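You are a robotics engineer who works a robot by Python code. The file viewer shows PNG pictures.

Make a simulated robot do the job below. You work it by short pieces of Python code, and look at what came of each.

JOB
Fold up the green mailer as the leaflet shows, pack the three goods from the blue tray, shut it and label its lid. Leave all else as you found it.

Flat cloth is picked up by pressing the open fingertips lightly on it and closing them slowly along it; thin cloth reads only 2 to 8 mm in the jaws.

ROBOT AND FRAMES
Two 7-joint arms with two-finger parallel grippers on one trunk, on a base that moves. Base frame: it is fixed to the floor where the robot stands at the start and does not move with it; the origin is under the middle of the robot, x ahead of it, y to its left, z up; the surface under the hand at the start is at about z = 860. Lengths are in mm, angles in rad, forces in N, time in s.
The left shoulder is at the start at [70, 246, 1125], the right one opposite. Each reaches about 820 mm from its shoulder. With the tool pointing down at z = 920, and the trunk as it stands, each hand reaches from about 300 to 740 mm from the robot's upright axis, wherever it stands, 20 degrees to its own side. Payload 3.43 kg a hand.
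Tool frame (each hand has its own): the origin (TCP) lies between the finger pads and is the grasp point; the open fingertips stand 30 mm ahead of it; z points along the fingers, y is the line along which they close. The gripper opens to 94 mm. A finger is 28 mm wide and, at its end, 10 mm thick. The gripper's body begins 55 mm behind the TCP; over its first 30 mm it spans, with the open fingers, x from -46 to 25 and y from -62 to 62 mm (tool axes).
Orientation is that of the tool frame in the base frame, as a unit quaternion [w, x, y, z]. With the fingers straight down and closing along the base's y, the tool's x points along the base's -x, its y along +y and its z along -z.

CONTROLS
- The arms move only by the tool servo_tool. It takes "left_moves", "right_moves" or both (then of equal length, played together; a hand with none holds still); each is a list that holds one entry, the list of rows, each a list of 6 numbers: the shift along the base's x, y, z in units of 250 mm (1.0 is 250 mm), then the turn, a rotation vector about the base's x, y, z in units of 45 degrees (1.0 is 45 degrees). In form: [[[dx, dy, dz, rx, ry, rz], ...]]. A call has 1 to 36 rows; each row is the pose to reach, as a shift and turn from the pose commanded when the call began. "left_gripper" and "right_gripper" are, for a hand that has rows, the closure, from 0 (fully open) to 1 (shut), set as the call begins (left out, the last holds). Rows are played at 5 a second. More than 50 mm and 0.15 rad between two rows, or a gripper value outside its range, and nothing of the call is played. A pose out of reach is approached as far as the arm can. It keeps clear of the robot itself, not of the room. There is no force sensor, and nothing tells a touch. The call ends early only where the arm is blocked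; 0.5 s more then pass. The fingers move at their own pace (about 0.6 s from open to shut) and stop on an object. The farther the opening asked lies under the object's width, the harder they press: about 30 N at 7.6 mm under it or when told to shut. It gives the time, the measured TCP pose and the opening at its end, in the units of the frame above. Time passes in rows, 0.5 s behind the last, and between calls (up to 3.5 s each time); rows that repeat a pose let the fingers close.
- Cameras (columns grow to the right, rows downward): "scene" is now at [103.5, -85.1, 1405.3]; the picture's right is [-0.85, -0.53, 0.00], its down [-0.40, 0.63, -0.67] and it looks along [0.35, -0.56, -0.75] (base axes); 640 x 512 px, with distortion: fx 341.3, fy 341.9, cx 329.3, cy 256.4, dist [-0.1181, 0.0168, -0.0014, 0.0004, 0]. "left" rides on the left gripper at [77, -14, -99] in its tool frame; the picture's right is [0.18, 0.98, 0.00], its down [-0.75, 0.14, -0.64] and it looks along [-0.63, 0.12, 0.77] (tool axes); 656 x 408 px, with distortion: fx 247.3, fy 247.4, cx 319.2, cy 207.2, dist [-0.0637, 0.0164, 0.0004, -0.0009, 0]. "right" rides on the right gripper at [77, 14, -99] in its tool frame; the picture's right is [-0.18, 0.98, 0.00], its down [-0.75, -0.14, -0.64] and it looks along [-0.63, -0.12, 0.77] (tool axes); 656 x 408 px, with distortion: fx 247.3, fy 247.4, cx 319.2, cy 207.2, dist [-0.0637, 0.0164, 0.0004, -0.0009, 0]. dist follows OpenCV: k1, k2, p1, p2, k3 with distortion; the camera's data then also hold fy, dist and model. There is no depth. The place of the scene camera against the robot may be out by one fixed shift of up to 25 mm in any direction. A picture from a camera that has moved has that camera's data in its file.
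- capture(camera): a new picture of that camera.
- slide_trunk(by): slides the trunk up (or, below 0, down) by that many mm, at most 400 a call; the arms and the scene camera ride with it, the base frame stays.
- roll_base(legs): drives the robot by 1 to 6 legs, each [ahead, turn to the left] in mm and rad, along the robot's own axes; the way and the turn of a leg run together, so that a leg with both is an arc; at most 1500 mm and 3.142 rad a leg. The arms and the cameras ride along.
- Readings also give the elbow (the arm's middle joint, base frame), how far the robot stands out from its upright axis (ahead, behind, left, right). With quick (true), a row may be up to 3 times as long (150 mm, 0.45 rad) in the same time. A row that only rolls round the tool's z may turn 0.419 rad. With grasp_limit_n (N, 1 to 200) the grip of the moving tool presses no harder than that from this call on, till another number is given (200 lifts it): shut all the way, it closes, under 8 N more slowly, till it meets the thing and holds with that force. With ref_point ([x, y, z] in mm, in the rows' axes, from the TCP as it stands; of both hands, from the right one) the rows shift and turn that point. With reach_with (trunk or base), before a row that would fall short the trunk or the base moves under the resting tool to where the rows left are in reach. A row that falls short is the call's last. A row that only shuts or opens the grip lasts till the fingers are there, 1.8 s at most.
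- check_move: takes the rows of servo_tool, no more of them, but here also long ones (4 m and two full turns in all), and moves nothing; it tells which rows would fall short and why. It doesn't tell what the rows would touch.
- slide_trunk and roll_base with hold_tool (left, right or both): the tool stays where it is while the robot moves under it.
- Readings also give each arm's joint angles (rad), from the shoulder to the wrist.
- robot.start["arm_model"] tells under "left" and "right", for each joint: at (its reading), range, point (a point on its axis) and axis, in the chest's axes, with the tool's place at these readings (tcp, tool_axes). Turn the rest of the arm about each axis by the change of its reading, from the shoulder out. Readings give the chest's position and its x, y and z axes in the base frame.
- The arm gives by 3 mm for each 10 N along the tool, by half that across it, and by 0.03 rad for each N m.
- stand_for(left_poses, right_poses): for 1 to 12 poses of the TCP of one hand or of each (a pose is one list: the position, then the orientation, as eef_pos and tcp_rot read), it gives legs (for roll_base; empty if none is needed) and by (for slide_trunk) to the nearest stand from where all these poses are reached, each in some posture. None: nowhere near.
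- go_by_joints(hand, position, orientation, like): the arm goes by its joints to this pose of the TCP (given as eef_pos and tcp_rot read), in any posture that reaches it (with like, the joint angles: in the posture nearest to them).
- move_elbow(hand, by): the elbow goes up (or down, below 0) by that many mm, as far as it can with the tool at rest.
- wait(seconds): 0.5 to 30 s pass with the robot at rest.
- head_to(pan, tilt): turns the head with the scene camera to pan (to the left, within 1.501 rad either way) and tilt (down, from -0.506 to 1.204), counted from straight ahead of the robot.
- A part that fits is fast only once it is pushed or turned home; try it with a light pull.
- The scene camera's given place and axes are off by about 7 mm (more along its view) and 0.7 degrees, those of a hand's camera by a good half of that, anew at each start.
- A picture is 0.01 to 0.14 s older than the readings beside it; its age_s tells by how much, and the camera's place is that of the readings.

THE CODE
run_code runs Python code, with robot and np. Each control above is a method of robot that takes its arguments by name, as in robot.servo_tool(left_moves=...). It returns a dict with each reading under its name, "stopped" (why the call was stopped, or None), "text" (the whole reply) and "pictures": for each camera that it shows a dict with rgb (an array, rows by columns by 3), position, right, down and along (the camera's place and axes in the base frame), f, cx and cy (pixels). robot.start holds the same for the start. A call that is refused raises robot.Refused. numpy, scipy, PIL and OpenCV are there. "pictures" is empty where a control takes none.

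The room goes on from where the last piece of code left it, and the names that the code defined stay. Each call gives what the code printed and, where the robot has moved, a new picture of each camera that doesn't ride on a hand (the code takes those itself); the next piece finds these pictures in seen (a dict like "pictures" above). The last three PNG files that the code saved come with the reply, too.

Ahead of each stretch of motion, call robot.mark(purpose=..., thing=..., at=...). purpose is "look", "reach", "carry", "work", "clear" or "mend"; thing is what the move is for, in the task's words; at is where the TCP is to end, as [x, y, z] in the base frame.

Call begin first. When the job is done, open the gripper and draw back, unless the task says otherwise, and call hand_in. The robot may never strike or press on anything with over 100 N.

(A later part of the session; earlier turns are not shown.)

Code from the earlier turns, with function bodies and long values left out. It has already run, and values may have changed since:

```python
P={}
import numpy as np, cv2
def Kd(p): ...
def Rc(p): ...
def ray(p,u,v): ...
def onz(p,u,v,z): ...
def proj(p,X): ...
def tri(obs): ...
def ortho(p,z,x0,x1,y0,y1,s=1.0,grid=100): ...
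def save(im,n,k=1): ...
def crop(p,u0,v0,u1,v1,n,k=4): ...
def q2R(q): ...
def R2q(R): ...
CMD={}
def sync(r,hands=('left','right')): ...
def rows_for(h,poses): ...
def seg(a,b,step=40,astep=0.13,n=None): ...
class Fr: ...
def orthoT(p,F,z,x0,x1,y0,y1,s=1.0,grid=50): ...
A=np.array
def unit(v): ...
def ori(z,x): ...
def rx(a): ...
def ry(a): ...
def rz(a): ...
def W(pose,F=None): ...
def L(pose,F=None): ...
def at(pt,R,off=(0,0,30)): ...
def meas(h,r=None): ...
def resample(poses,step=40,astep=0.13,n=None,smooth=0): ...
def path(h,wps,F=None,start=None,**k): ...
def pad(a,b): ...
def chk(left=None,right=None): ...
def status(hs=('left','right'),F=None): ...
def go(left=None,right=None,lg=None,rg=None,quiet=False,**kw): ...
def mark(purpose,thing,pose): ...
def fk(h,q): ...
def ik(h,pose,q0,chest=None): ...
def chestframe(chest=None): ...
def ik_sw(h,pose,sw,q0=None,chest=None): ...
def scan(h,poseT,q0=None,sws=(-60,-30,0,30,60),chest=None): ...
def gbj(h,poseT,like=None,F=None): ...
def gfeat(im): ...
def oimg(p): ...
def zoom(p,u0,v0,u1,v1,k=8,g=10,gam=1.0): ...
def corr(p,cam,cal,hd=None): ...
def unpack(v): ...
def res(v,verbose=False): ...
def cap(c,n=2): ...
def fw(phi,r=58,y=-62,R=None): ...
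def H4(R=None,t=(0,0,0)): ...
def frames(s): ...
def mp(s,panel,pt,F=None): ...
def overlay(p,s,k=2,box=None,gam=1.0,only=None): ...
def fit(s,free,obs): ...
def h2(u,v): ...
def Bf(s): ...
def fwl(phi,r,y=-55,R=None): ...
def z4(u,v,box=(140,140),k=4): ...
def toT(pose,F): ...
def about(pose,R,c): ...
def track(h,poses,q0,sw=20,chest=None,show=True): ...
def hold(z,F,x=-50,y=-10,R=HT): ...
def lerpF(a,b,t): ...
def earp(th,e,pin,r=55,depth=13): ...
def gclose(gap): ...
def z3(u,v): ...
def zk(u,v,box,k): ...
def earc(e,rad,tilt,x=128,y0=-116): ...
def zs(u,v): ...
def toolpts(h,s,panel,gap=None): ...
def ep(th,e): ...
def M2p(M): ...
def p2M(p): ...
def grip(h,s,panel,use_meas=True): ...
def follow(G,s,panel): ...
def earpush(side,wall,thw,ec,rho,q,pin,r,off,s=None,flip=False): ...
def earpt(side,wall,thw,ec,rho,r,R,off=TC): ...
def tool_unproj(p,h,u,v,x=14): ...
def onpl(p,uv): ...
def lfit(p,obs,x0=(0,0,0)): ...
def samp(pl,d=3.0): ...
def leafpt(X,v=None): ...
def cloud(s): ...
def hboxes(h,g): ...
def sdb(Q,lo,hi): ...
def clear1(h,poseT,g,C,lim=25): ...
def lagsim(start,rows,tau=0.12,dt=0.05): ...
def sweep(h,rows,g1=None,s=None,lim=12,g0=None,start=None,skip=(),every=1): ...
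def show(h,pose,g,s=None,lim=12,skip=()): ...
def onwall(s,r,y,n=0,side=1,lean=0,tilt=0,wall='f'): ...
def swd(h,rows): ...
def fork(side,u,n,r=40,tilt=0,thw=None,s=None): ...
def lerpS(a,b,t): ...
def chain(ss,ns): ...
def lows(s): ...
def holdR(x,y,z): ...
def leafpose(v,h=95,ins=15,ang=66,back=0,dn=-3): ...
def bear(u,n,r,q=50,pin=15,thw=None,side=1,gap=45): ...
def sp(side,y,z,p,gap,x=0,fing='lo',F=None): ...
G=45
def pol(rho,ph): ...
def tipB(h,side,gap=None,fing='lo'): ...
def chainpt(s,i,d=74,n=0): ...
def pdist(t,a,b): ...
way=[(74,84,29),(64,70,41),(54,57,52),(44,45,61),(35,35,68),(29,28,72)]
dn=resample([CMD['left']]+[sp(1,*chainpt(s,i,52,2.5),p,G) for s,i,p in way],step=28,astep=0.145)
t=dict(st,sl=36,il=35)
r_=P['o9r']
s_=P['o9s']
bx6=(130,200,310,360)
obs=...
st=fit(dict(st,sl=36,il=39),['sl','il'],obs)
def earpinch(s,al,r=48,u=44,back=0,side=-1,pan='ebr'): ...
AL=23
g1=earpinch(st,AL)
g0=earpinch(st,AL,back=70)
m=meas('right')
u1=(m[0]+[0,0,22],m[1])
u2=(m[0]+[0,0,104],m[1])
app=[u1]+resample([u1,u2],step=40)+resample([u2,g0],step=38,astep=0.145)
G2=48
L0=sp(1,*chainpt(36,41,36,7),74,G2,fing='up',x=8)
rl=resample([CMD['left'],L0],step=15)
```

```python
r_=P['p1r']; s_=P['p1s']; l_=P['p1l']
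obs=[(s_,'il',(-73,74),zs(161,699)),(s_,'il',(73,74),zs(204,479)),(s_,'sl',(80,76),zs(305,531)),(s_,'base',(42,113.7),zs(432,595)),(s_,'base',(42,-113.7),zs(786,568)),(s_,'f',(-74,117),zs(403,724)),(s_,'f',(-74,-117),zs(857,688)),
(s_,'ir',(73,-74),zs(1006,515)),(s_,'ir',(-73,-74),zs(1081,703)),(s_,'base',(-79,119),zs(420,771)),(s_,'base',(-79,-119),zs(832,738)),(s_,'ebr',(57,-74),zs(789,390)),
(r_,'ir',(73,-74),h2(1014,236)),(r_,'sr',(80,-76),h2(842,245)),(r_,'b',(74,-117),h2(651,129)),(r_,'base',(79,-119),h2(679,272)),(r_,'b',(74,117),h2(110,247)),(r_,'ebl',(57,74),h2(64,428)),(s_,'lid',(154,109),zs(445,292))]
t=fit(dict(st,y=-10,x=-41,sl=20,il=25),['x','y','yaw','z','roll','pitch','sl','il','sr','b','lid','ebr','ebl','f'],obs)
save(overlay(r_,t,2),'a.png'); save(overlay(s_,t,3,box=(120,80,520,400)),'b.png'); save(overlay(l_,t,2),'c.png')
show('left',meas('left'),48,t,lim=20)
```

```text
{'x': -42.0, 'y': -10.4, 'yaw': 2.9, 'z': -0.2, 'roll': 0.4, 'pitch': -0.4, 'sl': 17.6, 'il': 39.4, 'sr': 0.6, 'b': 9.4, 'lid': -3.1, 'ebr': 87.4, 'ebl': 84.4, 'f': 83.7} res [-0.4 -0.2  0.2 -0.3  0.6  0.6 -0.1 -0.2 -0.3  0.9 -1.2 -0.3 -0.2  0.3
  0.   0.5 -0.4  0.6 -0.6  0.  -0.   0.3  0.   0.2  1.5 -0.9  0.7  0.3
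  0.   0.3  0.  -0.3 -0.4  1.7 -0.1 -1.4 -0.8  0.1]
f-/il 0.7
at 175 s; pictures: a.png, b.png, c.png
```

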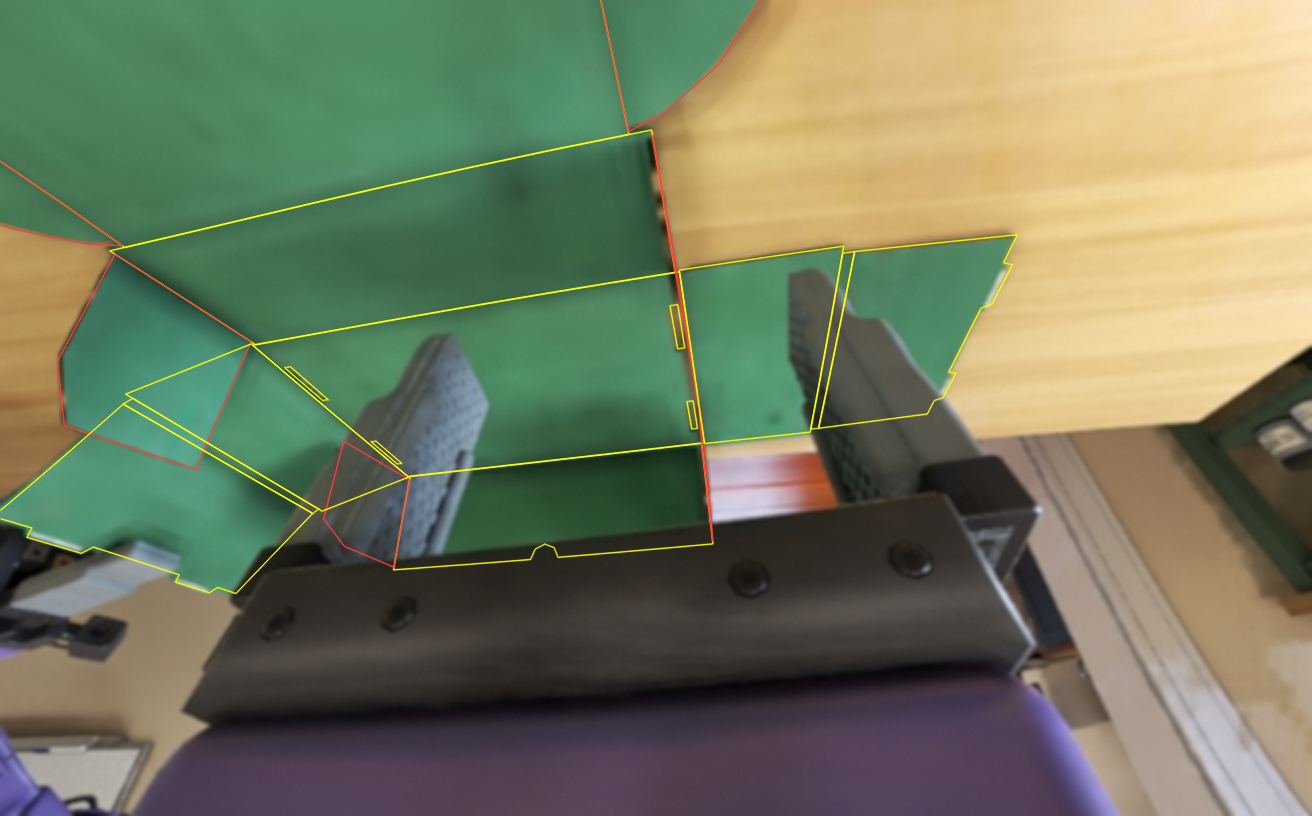

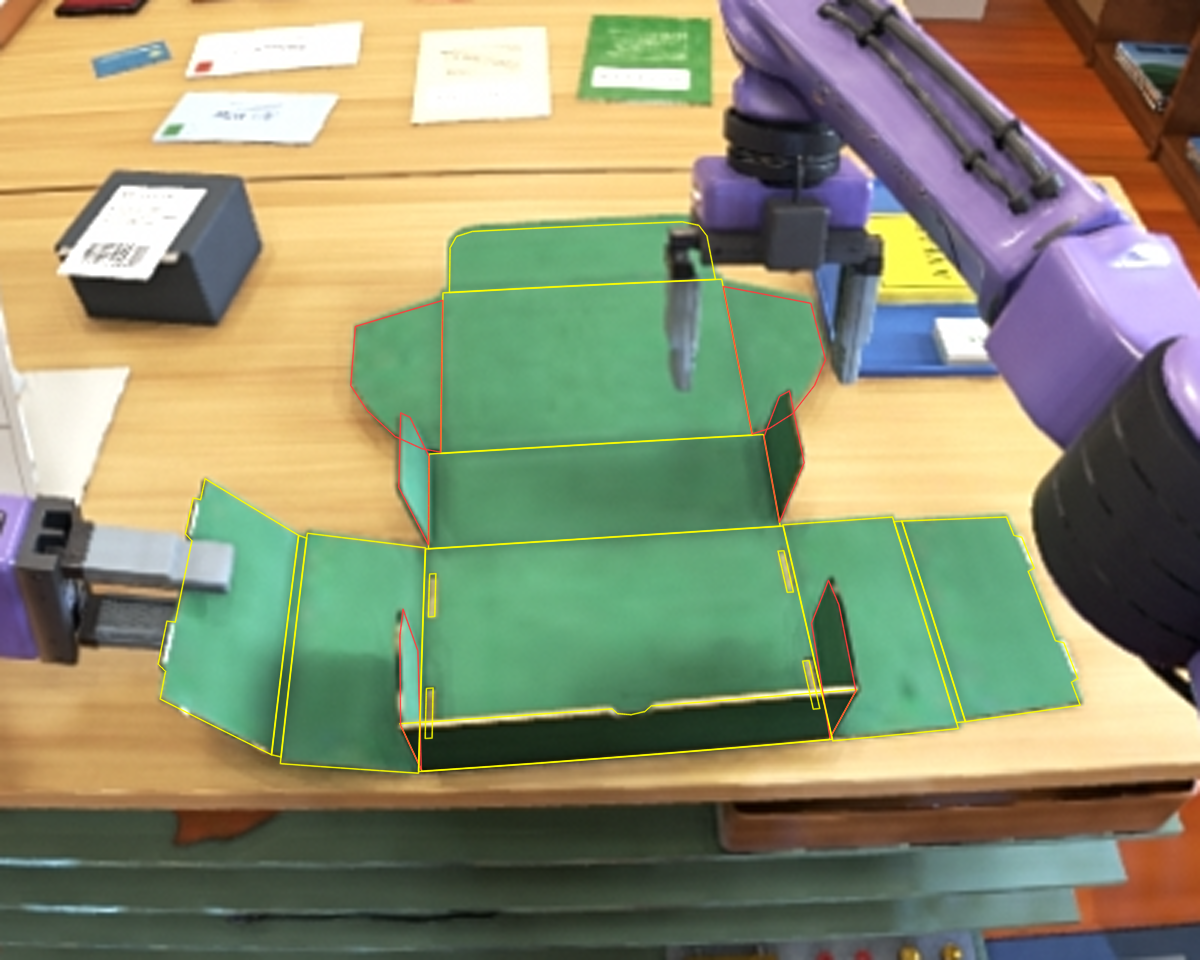

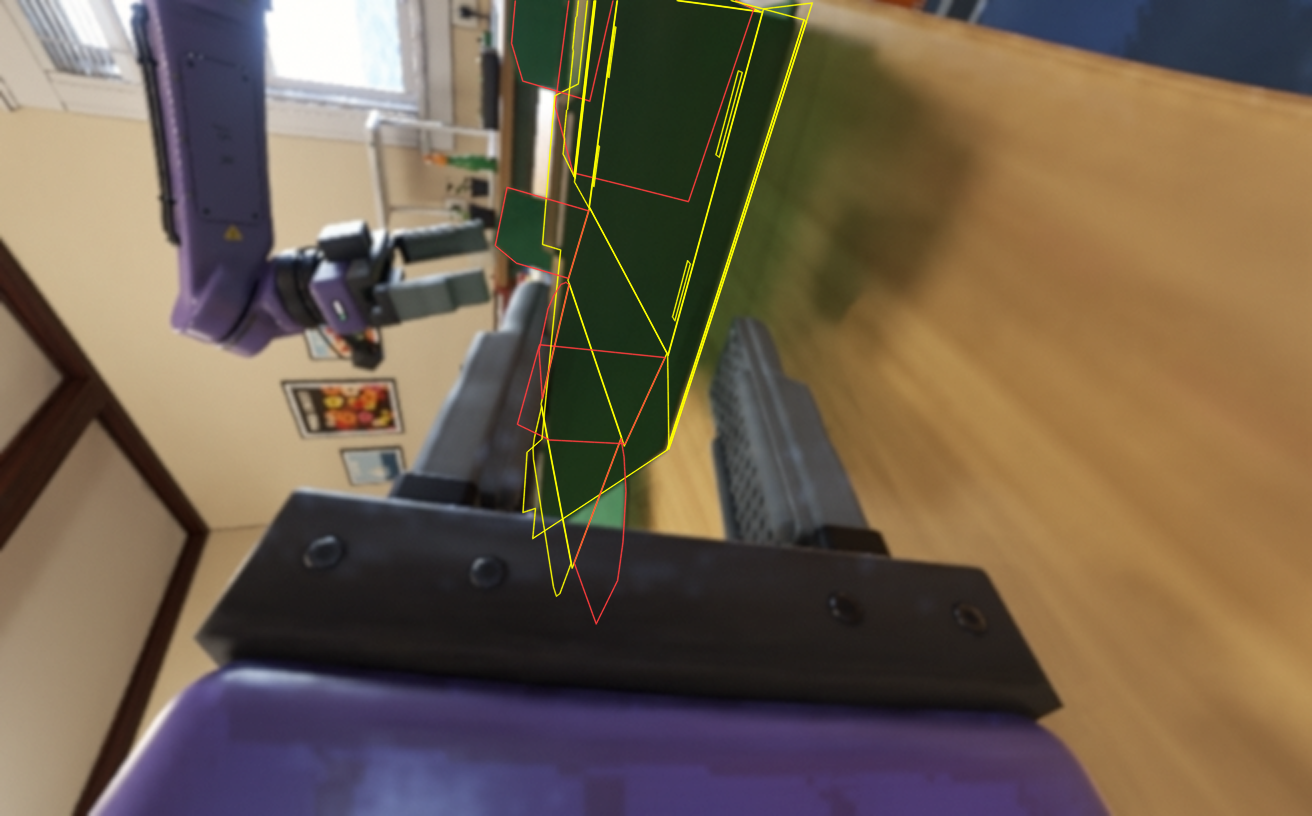

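```python
st=dict(t,z=0,roll=0,pitch=0,sr=0); B=Bf(st)
g1=earpinch(st,AL); g0=earpinch(st,AL,back=48)
rows=resample([CMD['right'],g0,g1],step=20)
sweep('right',rows,34,lim=25); chk(right=rows)
```

```text
right 4 rows: f+/ebr 12.4[2.2], f-/b 13.1[7.0], f-/ebr 17.0[7.0], f+/table 20.3[7.0], f+/b 20.9[7.0], f-/table 22.3[7.0], body/ebr 24.2[7.0]
every row is in reach
at 175 s; pictures: scene
```

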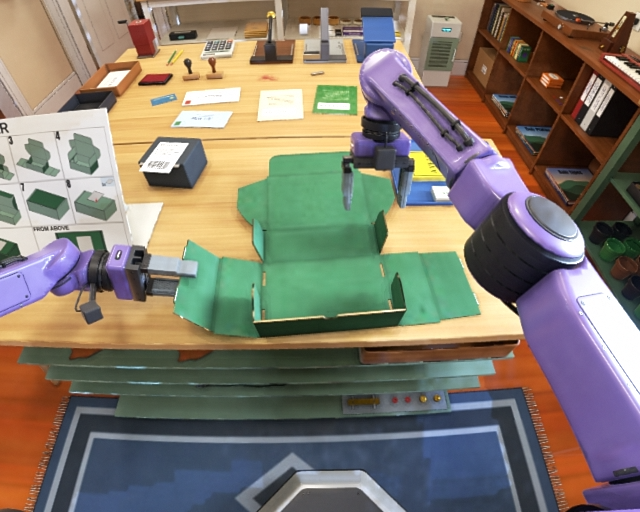

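```python
go(right=rows,rg=gclose(34),quiet=True)
go(right=[g1],rg=1.0)
P['p2r']=cap('right'); P['p2s']=cap('scene'); save(overlay(P['p2r'],st,2),'a.png'); save(overlay(P['p2s'],st,3,box=(120,80,520,400)),'b.png')
```

```text
t 177.7 chest [-525.6   -6.3  274.4]
left tcp [-49.1 238.4  72.3] err [ 0.8 -0.9  1.8] aerr [ 0.1 -0.2  0.2] z [ 0.05 -0.96 -0.28] gap 48.3 q [ 1.94  1.29  0.7   1.71  0.34 -1.23 -0.11] elb [-334.  506.  280.]
right tcp [  83.7 -125.8   53.1] err [ 0.6 -2.6 -0.6] aerr [-0.  -0.2  0.1] z [-0.23  0.03 -0.97] gap 6.7 q [ 1.38  0.13  1.9   0.72 -0.94 -2.28 -1.84] elb [-175. -271.  221.]
at 178 s; pictures: scene, a.png, b.png
```

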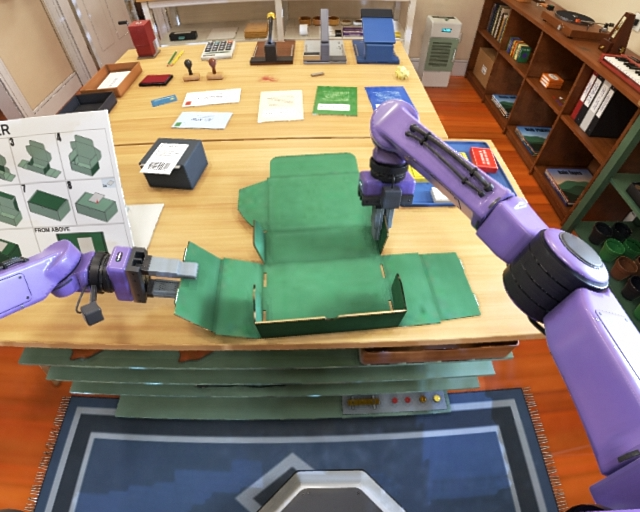

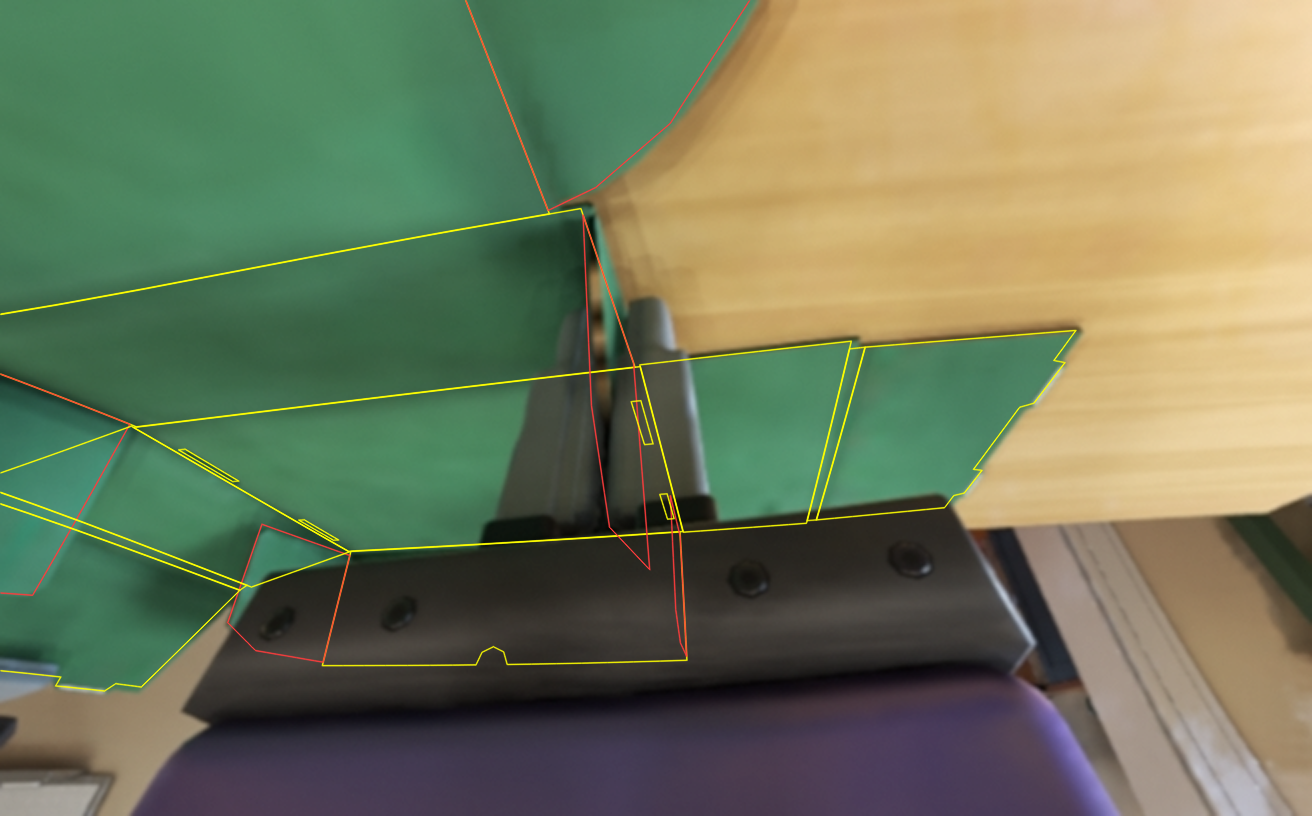

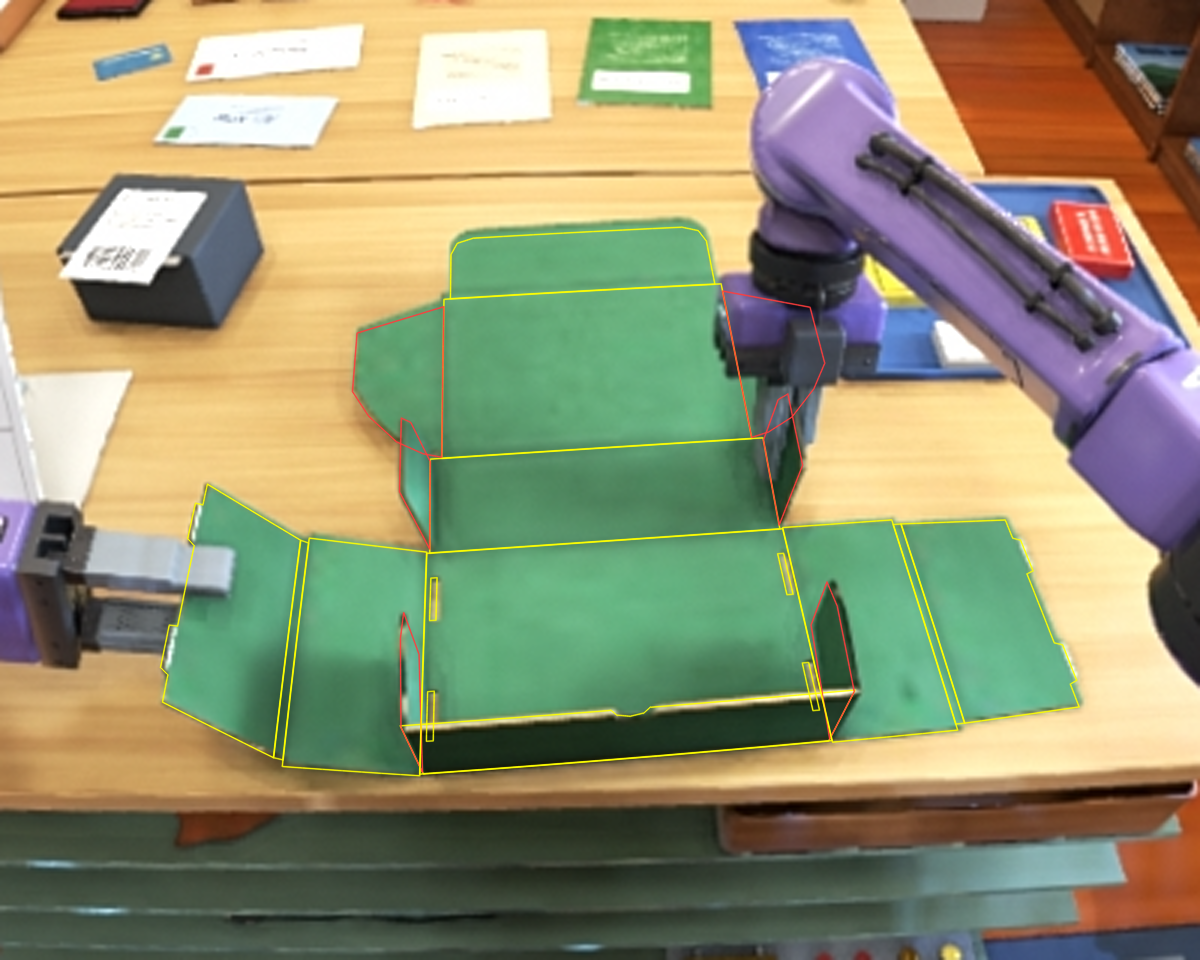

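```python
st.update(y=st['y']-1.2,b=10); B=Bf(st)
def rolled(s,a):
    "state rolled by a degrees about the right crease (a<0 presses the left side down)"
    return dict(s,roll=a,z=s['z']+119*np.sin(np.radians(a)))
SB=chain([st,dict(st,b=42,ebr=86,z=-1),dict(st,b=68,ebr=61,z=-1.5),rolled(dict(st,b=89,ebr=53,z=-3),-1)],[5,6,4])
rs=[earpinch(s,AL) for s in SB]
print([round((b[1]*a[1].inv()).magnitude(),2) for a,b in zip([CMD['right']]+rs[:-1],rs)])
for s,p in list(zip(SB,rs))[6::2]: show('right',p,7,s,lim=20,skip=('ebr',))
c=L(CMD['left'],B)
rl=[W((c[0]+A([0,38,10])*a,c[1]),B) for a in (0.25,0.5,0.75,1.0)]
chk(left=rl,right=rs)
for s in SB[8::2]: print(pdist(dict(s,sl=36,il=41),['ebl'],['sl','il','efl']))
```

```text
[0.12, 0.11, 0.11, 0.11, 0.11, 0.1, 0.1, 0.1, 0.1, 0.1, 0.1, 0.1, 0.1, 0.1, 0.1]
f+/b 12.4, f-/b 12.4
f+/b 12.4, f-/b 12.4, body/efr 18.7
body/efr 1.0, f+/b 12.4, f-/b 12.4
body/efr 2.3, f+/b 12.4, f-/b 12.4
body/efr 5.0, f-/b 12.4, f+/b 12.4
every row is in reach
{'sl': 3.3, 'il': 59.3, 'efl': 26.5}
{'sl': 3.4, 'il': 59.3, 'efl': 20.2}
{'sl': 3.6, 'il': 59.3, 'efl': 14.7}
{'sl': 1.6, 'il': 59.3, 'efl': 12.3}
at 178 s; pictures: scene
```

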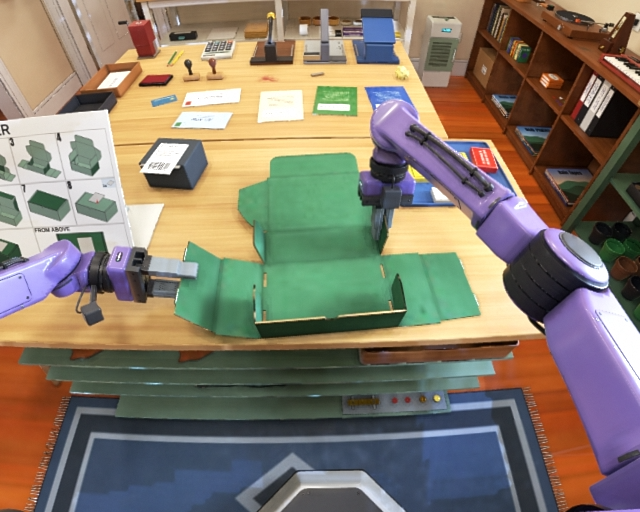

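```python
mark('work','back wall of the mailer',rs[-1])
go(left=rl,right=rs)
st=dict(st,b=89,ebr=53,sl=36,il=40,lid=0)
P['p3r']=cap('right'); P['p3s']=cap('scene'); P['p3l']=cap('left'); save(overlay(P['p3r'],st,2),'a.png'); save(overlay(P['p3s'],st,3,box=(120,80,520,400)),'b.png'); save(overlay(P['p3l'],st,2),'c.png')
```

```text
t 181.3 chest [-524.9   -6.7  271.3]
left tcp [-52.  276.2  81.1] err [-0.2 -1.   0.6] aerr [ 0.1 -0.2  0.2] z [ 0.05 -0.96 -0.28] gap 48.3 q [ 1.99  1.36  0.69  1.66  0.32 -1.36 -0.02] elb [-356.  513.  279.]
right tcp [  10.3 -151.9   51. ] err [ 0.5 -0.2  2.5] aerr [ 0.6 -0.3 -0. ] z [ 0.7   0.59 -0.4 ] gap 6.7 q [ 0.67  1.08  2.13  2.08 -2.33 -0.47 -2.58] elb [-359. -502.  151.]
at 181 s; pictures: scene, a.png, b.png, c.png
```

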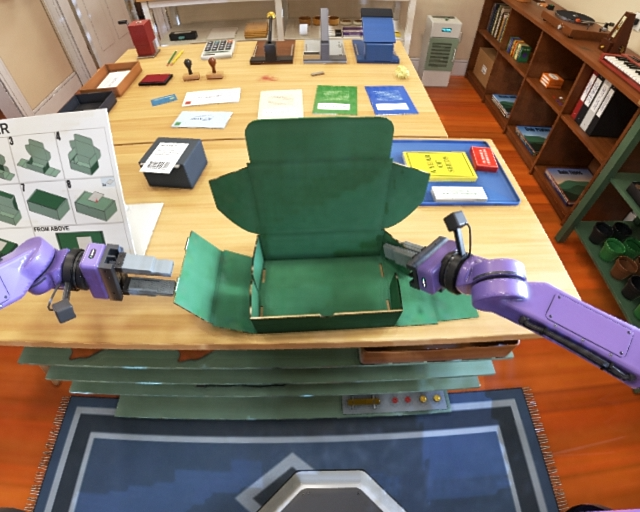

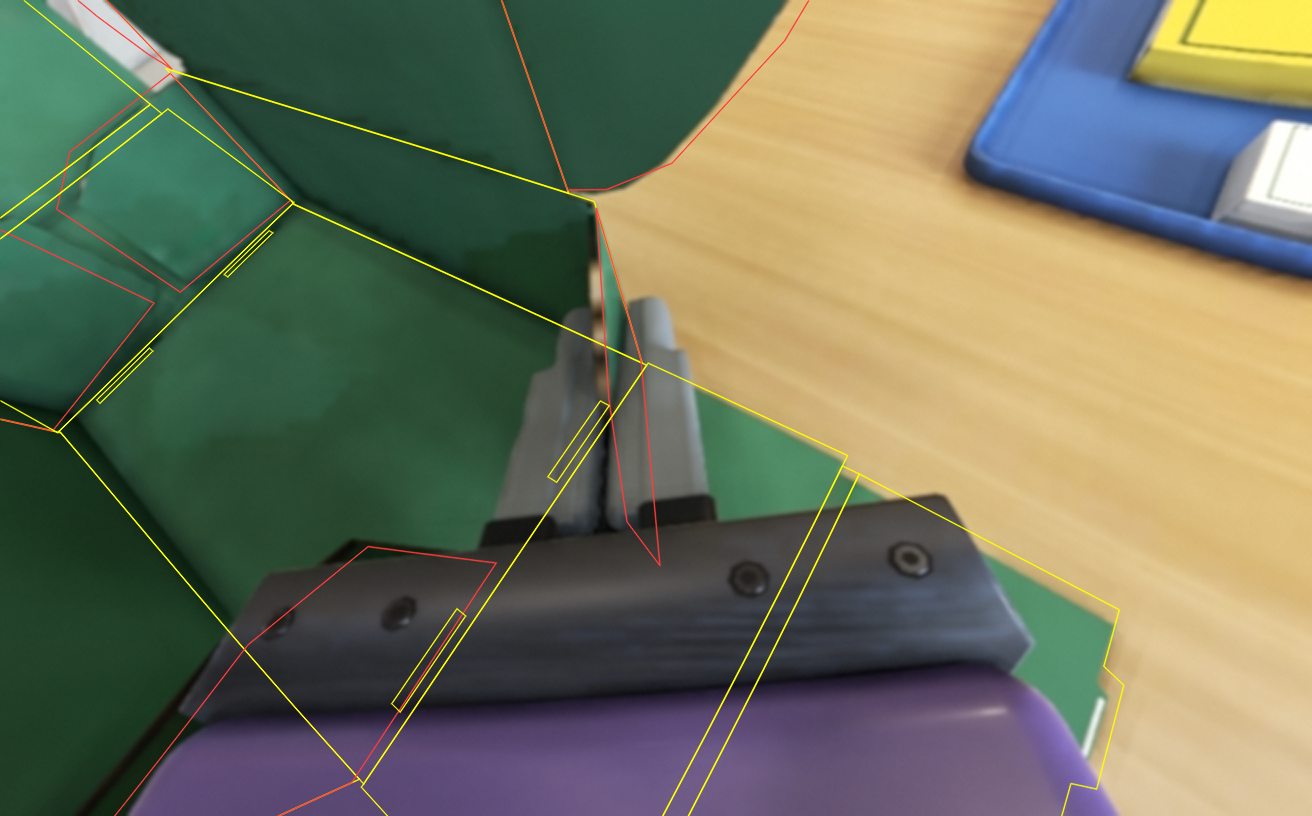

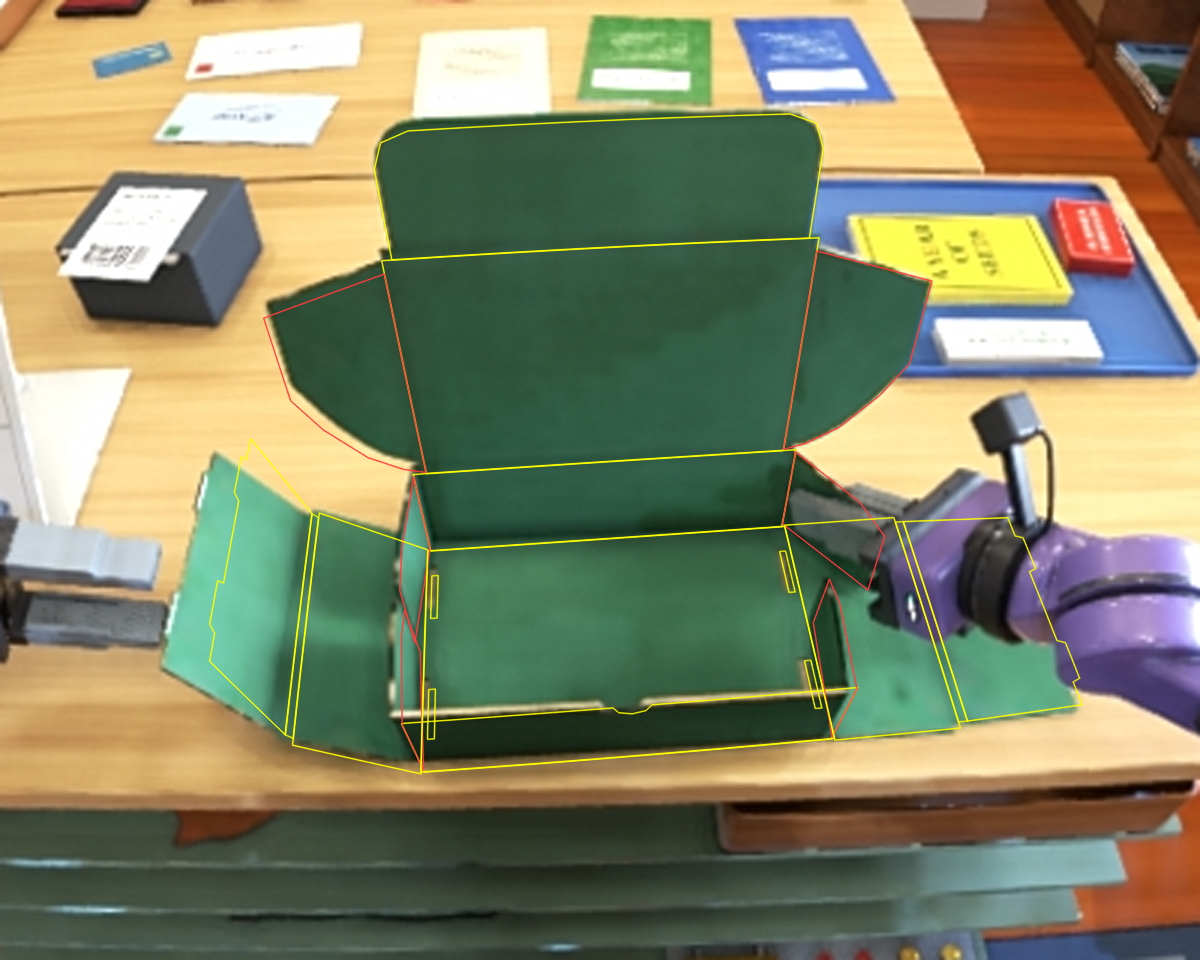

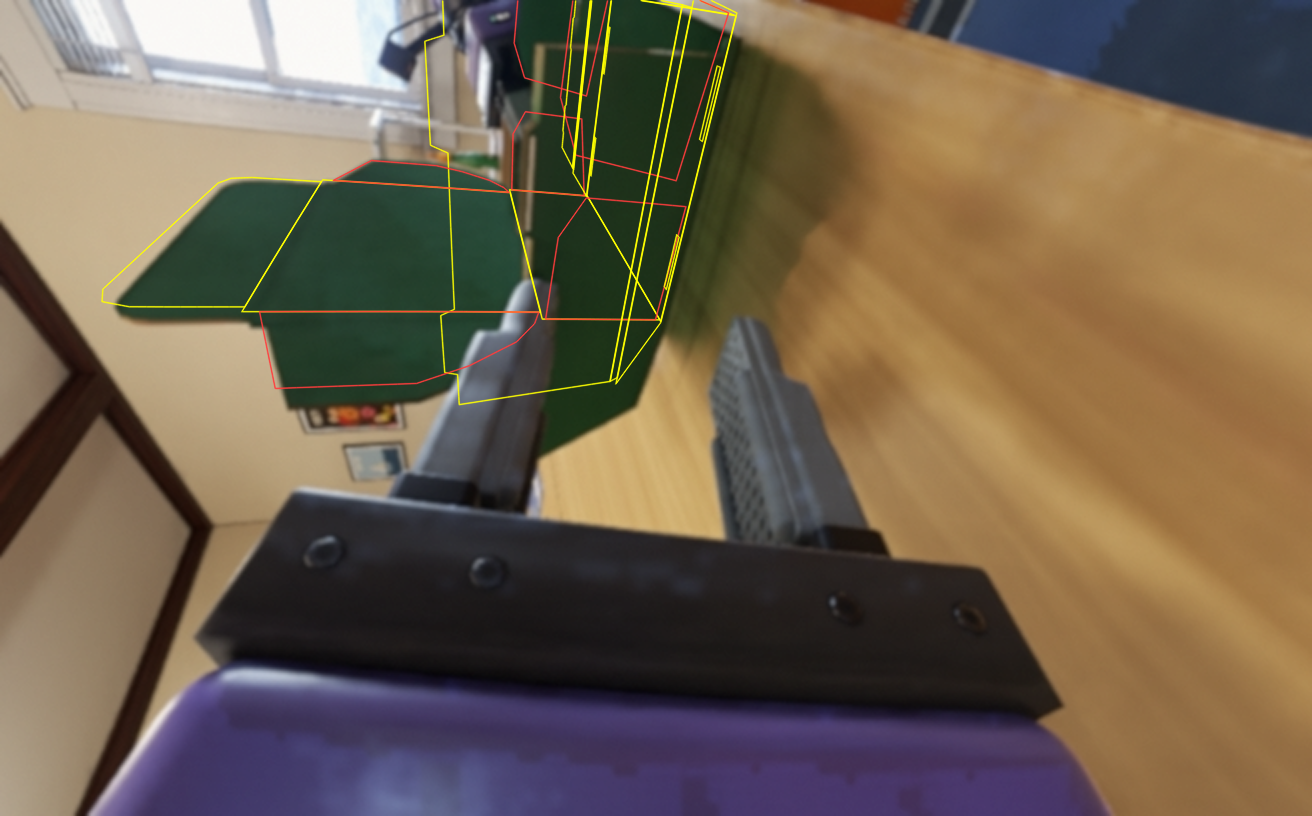

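```python
r_=P['p3r']; s_=P['p3s']; l_=P['p3l']
save(zoom(s_,165,225,275,345,k=9,g=10,gam=0.7),'a.png'); save(zoom(r_,0,0,170,240,k=5,g=20,gam=0.7),'b.png')
obs=[(s_,'il',(-73,74),zs(161,667)),(s_,'il',(73,74),zs(214,452)),(s_,'f',(-74,117),zs(391,715)),(s_,'f',(-74,-117),zs(848,690)),(s_,'base',(-79,-119),zs(827,739)),(s_,'base',(-79,119),zs(413,763)),
(s_,'sl',(-80,76),zs(276,739)),(s_,'sl',(80,76),zs(313,512)),(s_,'lid',(154,109),zs(382,249)),(s_,'lid',(154,-109),zs(820,237)),
(l_,'il',(-73,74),h2(537,45)),(l_,'sl',(80,76),h2(636,406)),(l_,'lid',(154,109),h2(252,323)),(r_,'b',(74,117),h2(183,67)),(r_,'sr',(80,-76),h2(845,458)),(r_,'ir',(73,-74),h2(1116,621)),(r_,'b',(74,-117),h2(596,203))]
t=fit(dict(st,sl=28,il=36),['x','y','yaw','z','roll','pitch','sl','il','b','lid','f'],obs)
save(overlay(s_,t,3,box=(120,80,520,400)),'c.png')
```

```text
{'x': -37.6, 'y': -9.4, 'yaw': 1.3, 'z': -0.8, 'roll': -0.3, 'pitch': 0.6, 'sl': 27.6, 'il': 29.8, 'b': 90.3, 'lid': -1.1, 'f': 81.2} res [ 0.1 -0.3  0.3  0.4  0.4  0.   0.2 -0.1 -0.1 -0.8  0.2 -1.   1.4 -0.4
  0.9  0.3 -0.   1.7 -1.2  0.1  0.1 -0.1  0.4 -0.7 -0.8  1.  -0.1 -1.6
  0.5  0.5 -0.5 -0.1 -0.4  0.4]
at 181 s; pictures: a.png, b.png, c.png
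```

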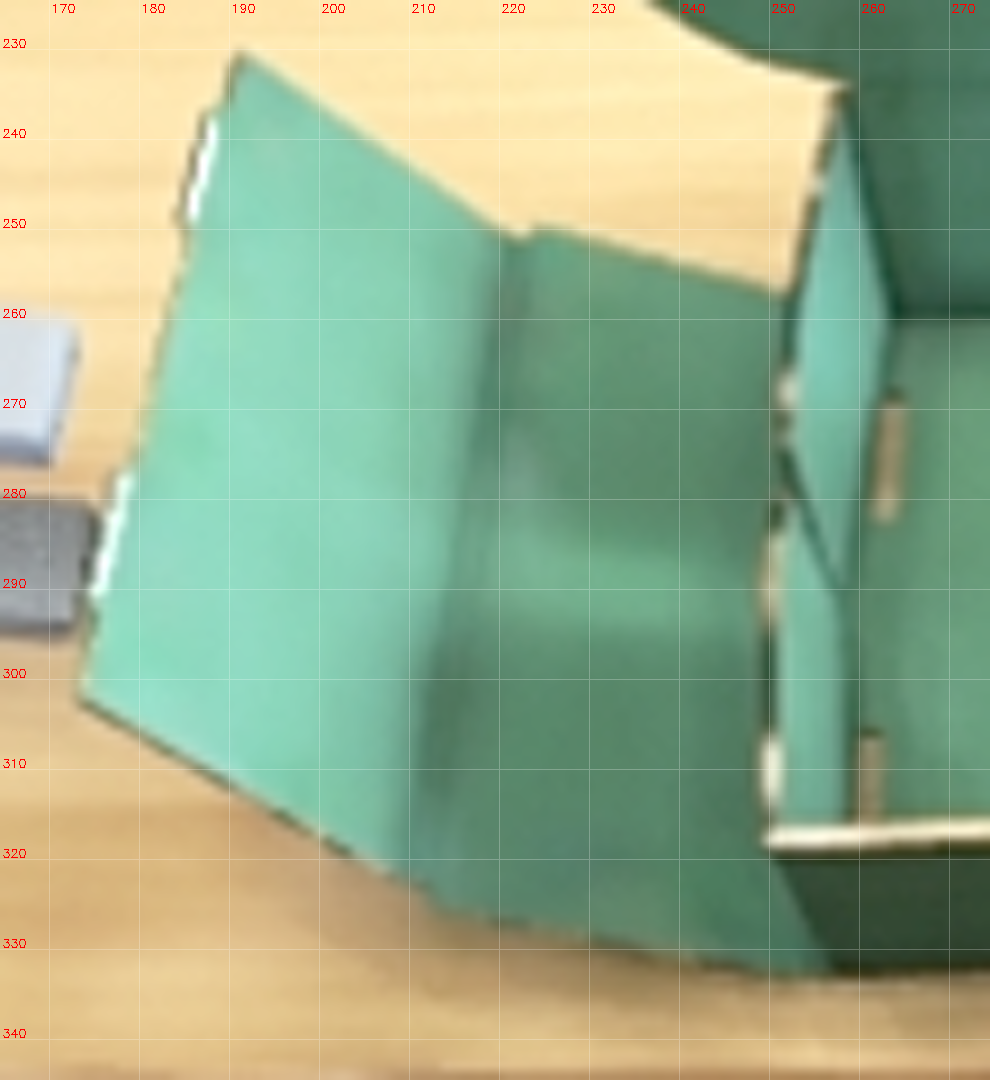

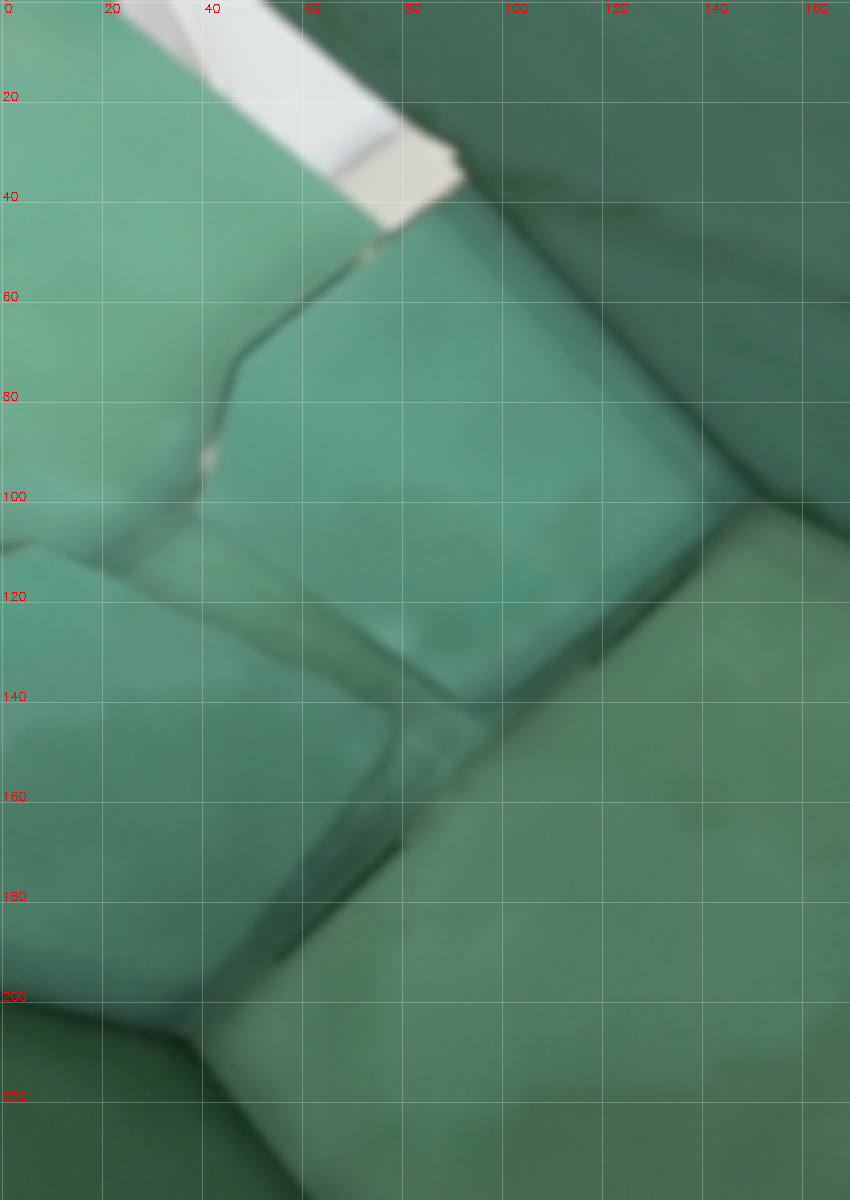

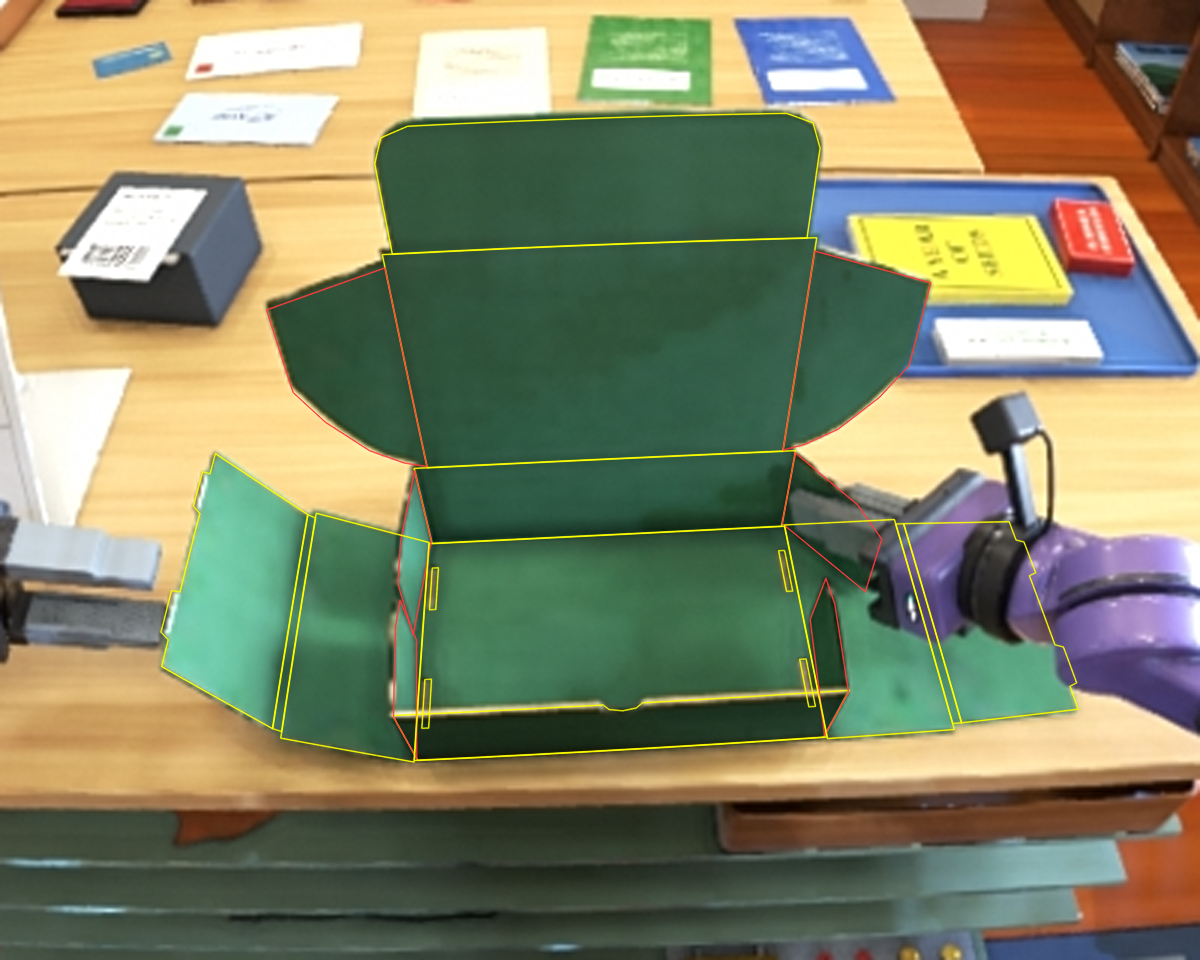

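```python
st=dict(t,z=0,roll=0,pitch=0,ebl=86); B=Bf(st)
def strad(s,i,p,g,d=None,lo=0.0):
    "(y,z) of the lower pad's tip so that the upper fingertip touches the flap at d; d=None: so that the lower tip also stands lo off the outer wall"
    a=np.radians(p); c=A([-np.cos(a),np.sin(a)]); bk=A([np.sin(a),np.cos(a)])
    ph=np.radians(s+i); fn=A([np.sin(ph),-np.cos(ph)]); wn=A([np.sin(np.radians(s)),-np.cos(np.radians(s))])
    def at_(d):
        Q=A(chainpt(s,i,d,1.5))
        c1=5*c+6*bk-5*fn; c2=1*bk            # rounded back, pad corner (tips really end 1 mm short)
        off=c1 if c1@fn<c2@fn else c2
        P2=Q-off; P1=P2-g*c
        pts=[P1+bk,P1+bk-5*c+5*bk-5*wn]; dist=min((q-[0,2.5])@wn for q in pts)-1.5
        return P1,dist,(P1-[0,2.5])@A([-wn[1],wn[0]])
    if d is None:
        from scipy.optimize import brentq
        d=brentq(lambda d:at_(d)[1]-lo,5,140)
    return at_(d)+(d,)
for s,i,p,d in [(28,30,68,40),(40,38,66,39),(52,46,63,38),(63,55,59,37),(73,65,53,36),(81,77,45,35),(87,90,36,None),(90,103,26,None),(90,116,17,None),(90,128,10,None),(90,139,4,None)]:
    P1,dist,h,dd=strad(s,i,p,G2,d); print(s,i,p,P1.round(1),'lower clear',round(dist,1),'h',round(h),'d',round(dd,1))
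```

```text
28 30 68 [112.1  21. ] lower clear 34.9 h 108 d 40
40 38 66 [91.6 42. ] lower clear 27.4 h 96 d 39
52 46 63 [68.1 56.3] lower clear 19.5 h 84 d 38
63 55 59 [45.  62.9] lower clear 11.7 h 74 d 37
73 65 53 [23.1 66.7] lower clear 2.4 h 68 d 36
81 77 45 [10.5 62.2] lower clear 0.1 h 61 d 35
87 90 36 [ 3.8 56.8] lower clear 0.0 h 54 d 34.9
90 103 26 [ 1.1 52.9] lower clear -0.0 h 50 d 38.0
90 116 17 [ 1.2 48.7] lower clear 0.0 h 46 d 43.5
90 128 10 [ 1.3 41.6] lower clear 0.0 h 39 d 50.6
90 139 4 [ 1.4 30.9] lower clear 0.0 h 28 d 61.1
at 181 s; pictures: none, as the robot has not moved
```

```python
XS=8
def spose(side,s,i,p,g,d=None,lo=0.0,dy=0,dz=0,x=None):
    P1=strad(s,i,p,g,d,lo)[0]; return sp(side,P1[0]+dy,P1[1]+dz,p,g,x=XS if x is None else x)
print(tipB('left',1),tipB('left',1,fing='up'))
a0=spose(1,28,30,70,G2,40,dy=26,dz=2); a1=spose(1,28,30,68,G2,40,dy=4)
app=resample([CMD['left'],a0],step=18)+resample([a0,a1],step=14)
sweep('left',app,G2,lim=25)
key=[(28,30,68,40),(40,38,66,39),(52,46,63,38),(63,55,59,37),(73,65,53,36),(81,77,45,35),(87,90,36,None)]
stroke=resample([a1]+[spose(1,s,i,p,G2,d) for s,i,p,d in key],step=16,astep=0.1)
sweep('left',stroke,G2,start=a1,lim=25,skip=('il','sl','gl')); chk(left=app+stroke)
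```

```text
[ -7.4 144.7  49.6] [ -7.2 131.4  96. ]
left 4 rows: f-/il 2.6[7.0], f+/table 11.1[7.0], body/table 16.6[4.5]
left 11 rows: f+/ebl 1.3[14.0], f+/efl 7.7[14.0], f+/table 11.2[0.2], body/table 16.9[0.2]
every row is in reach
at 181 s; pictures: scene
```

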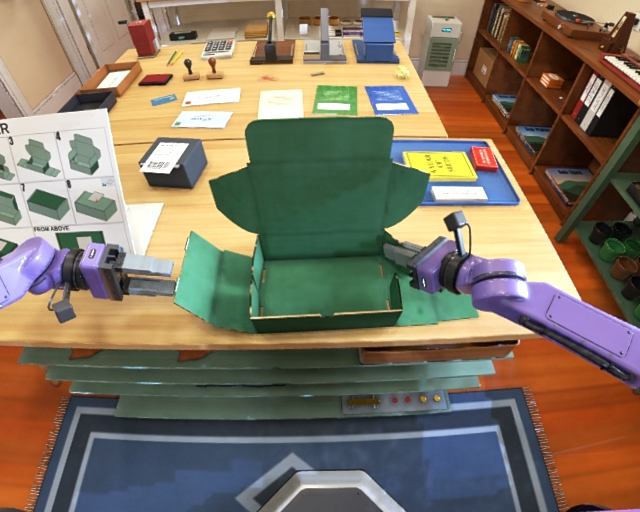

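```python
mark('work','left side wall of the mailer',stroke[-1])
go(left=app+stroke)
t=dict(st,sl=87,il=90,ebl=88)
P['q1r']=cap('right'); P['q1s']=cap('scene'); P['q1l']=cap('left'); save(overlay(P['q1r'],t,2,gam=0.7),'a.png'); save(overlay(P['q1s'],t,3,box=(120,80,520,400)),'b.png'); save(overlay(P['q1l'],t,2,gam=0.7),'c.png')
```

```text
t 184.8 chest [-525.3   -5.8  271.5]
left tcp [-32.6 113.3  95.4] err [-0.4  1.5  0.2] aerr [-0.3 -0.3  0.2] z [ 0.02 -0.59 -0.81] gap 48.4 q [ 2.37  0.69  0.5   1.9  -0.12 -0.76  0.44] elb [-258.  402.  414.]
right tcp [   9.4 -152.2   51.2] err [-0.4 -0.4  2.7] aerr [ 0.5 -0.4 -0.1] z [ 0.7   0.59 -0.4 ] gap 6.7 q [ 0.67  1.08  2.13  2.08 -2.33 -0.47 -2.58] elb [-359. -502.  151.]
at 185 s; pictures: scene, a.png, b.png, c.png
```

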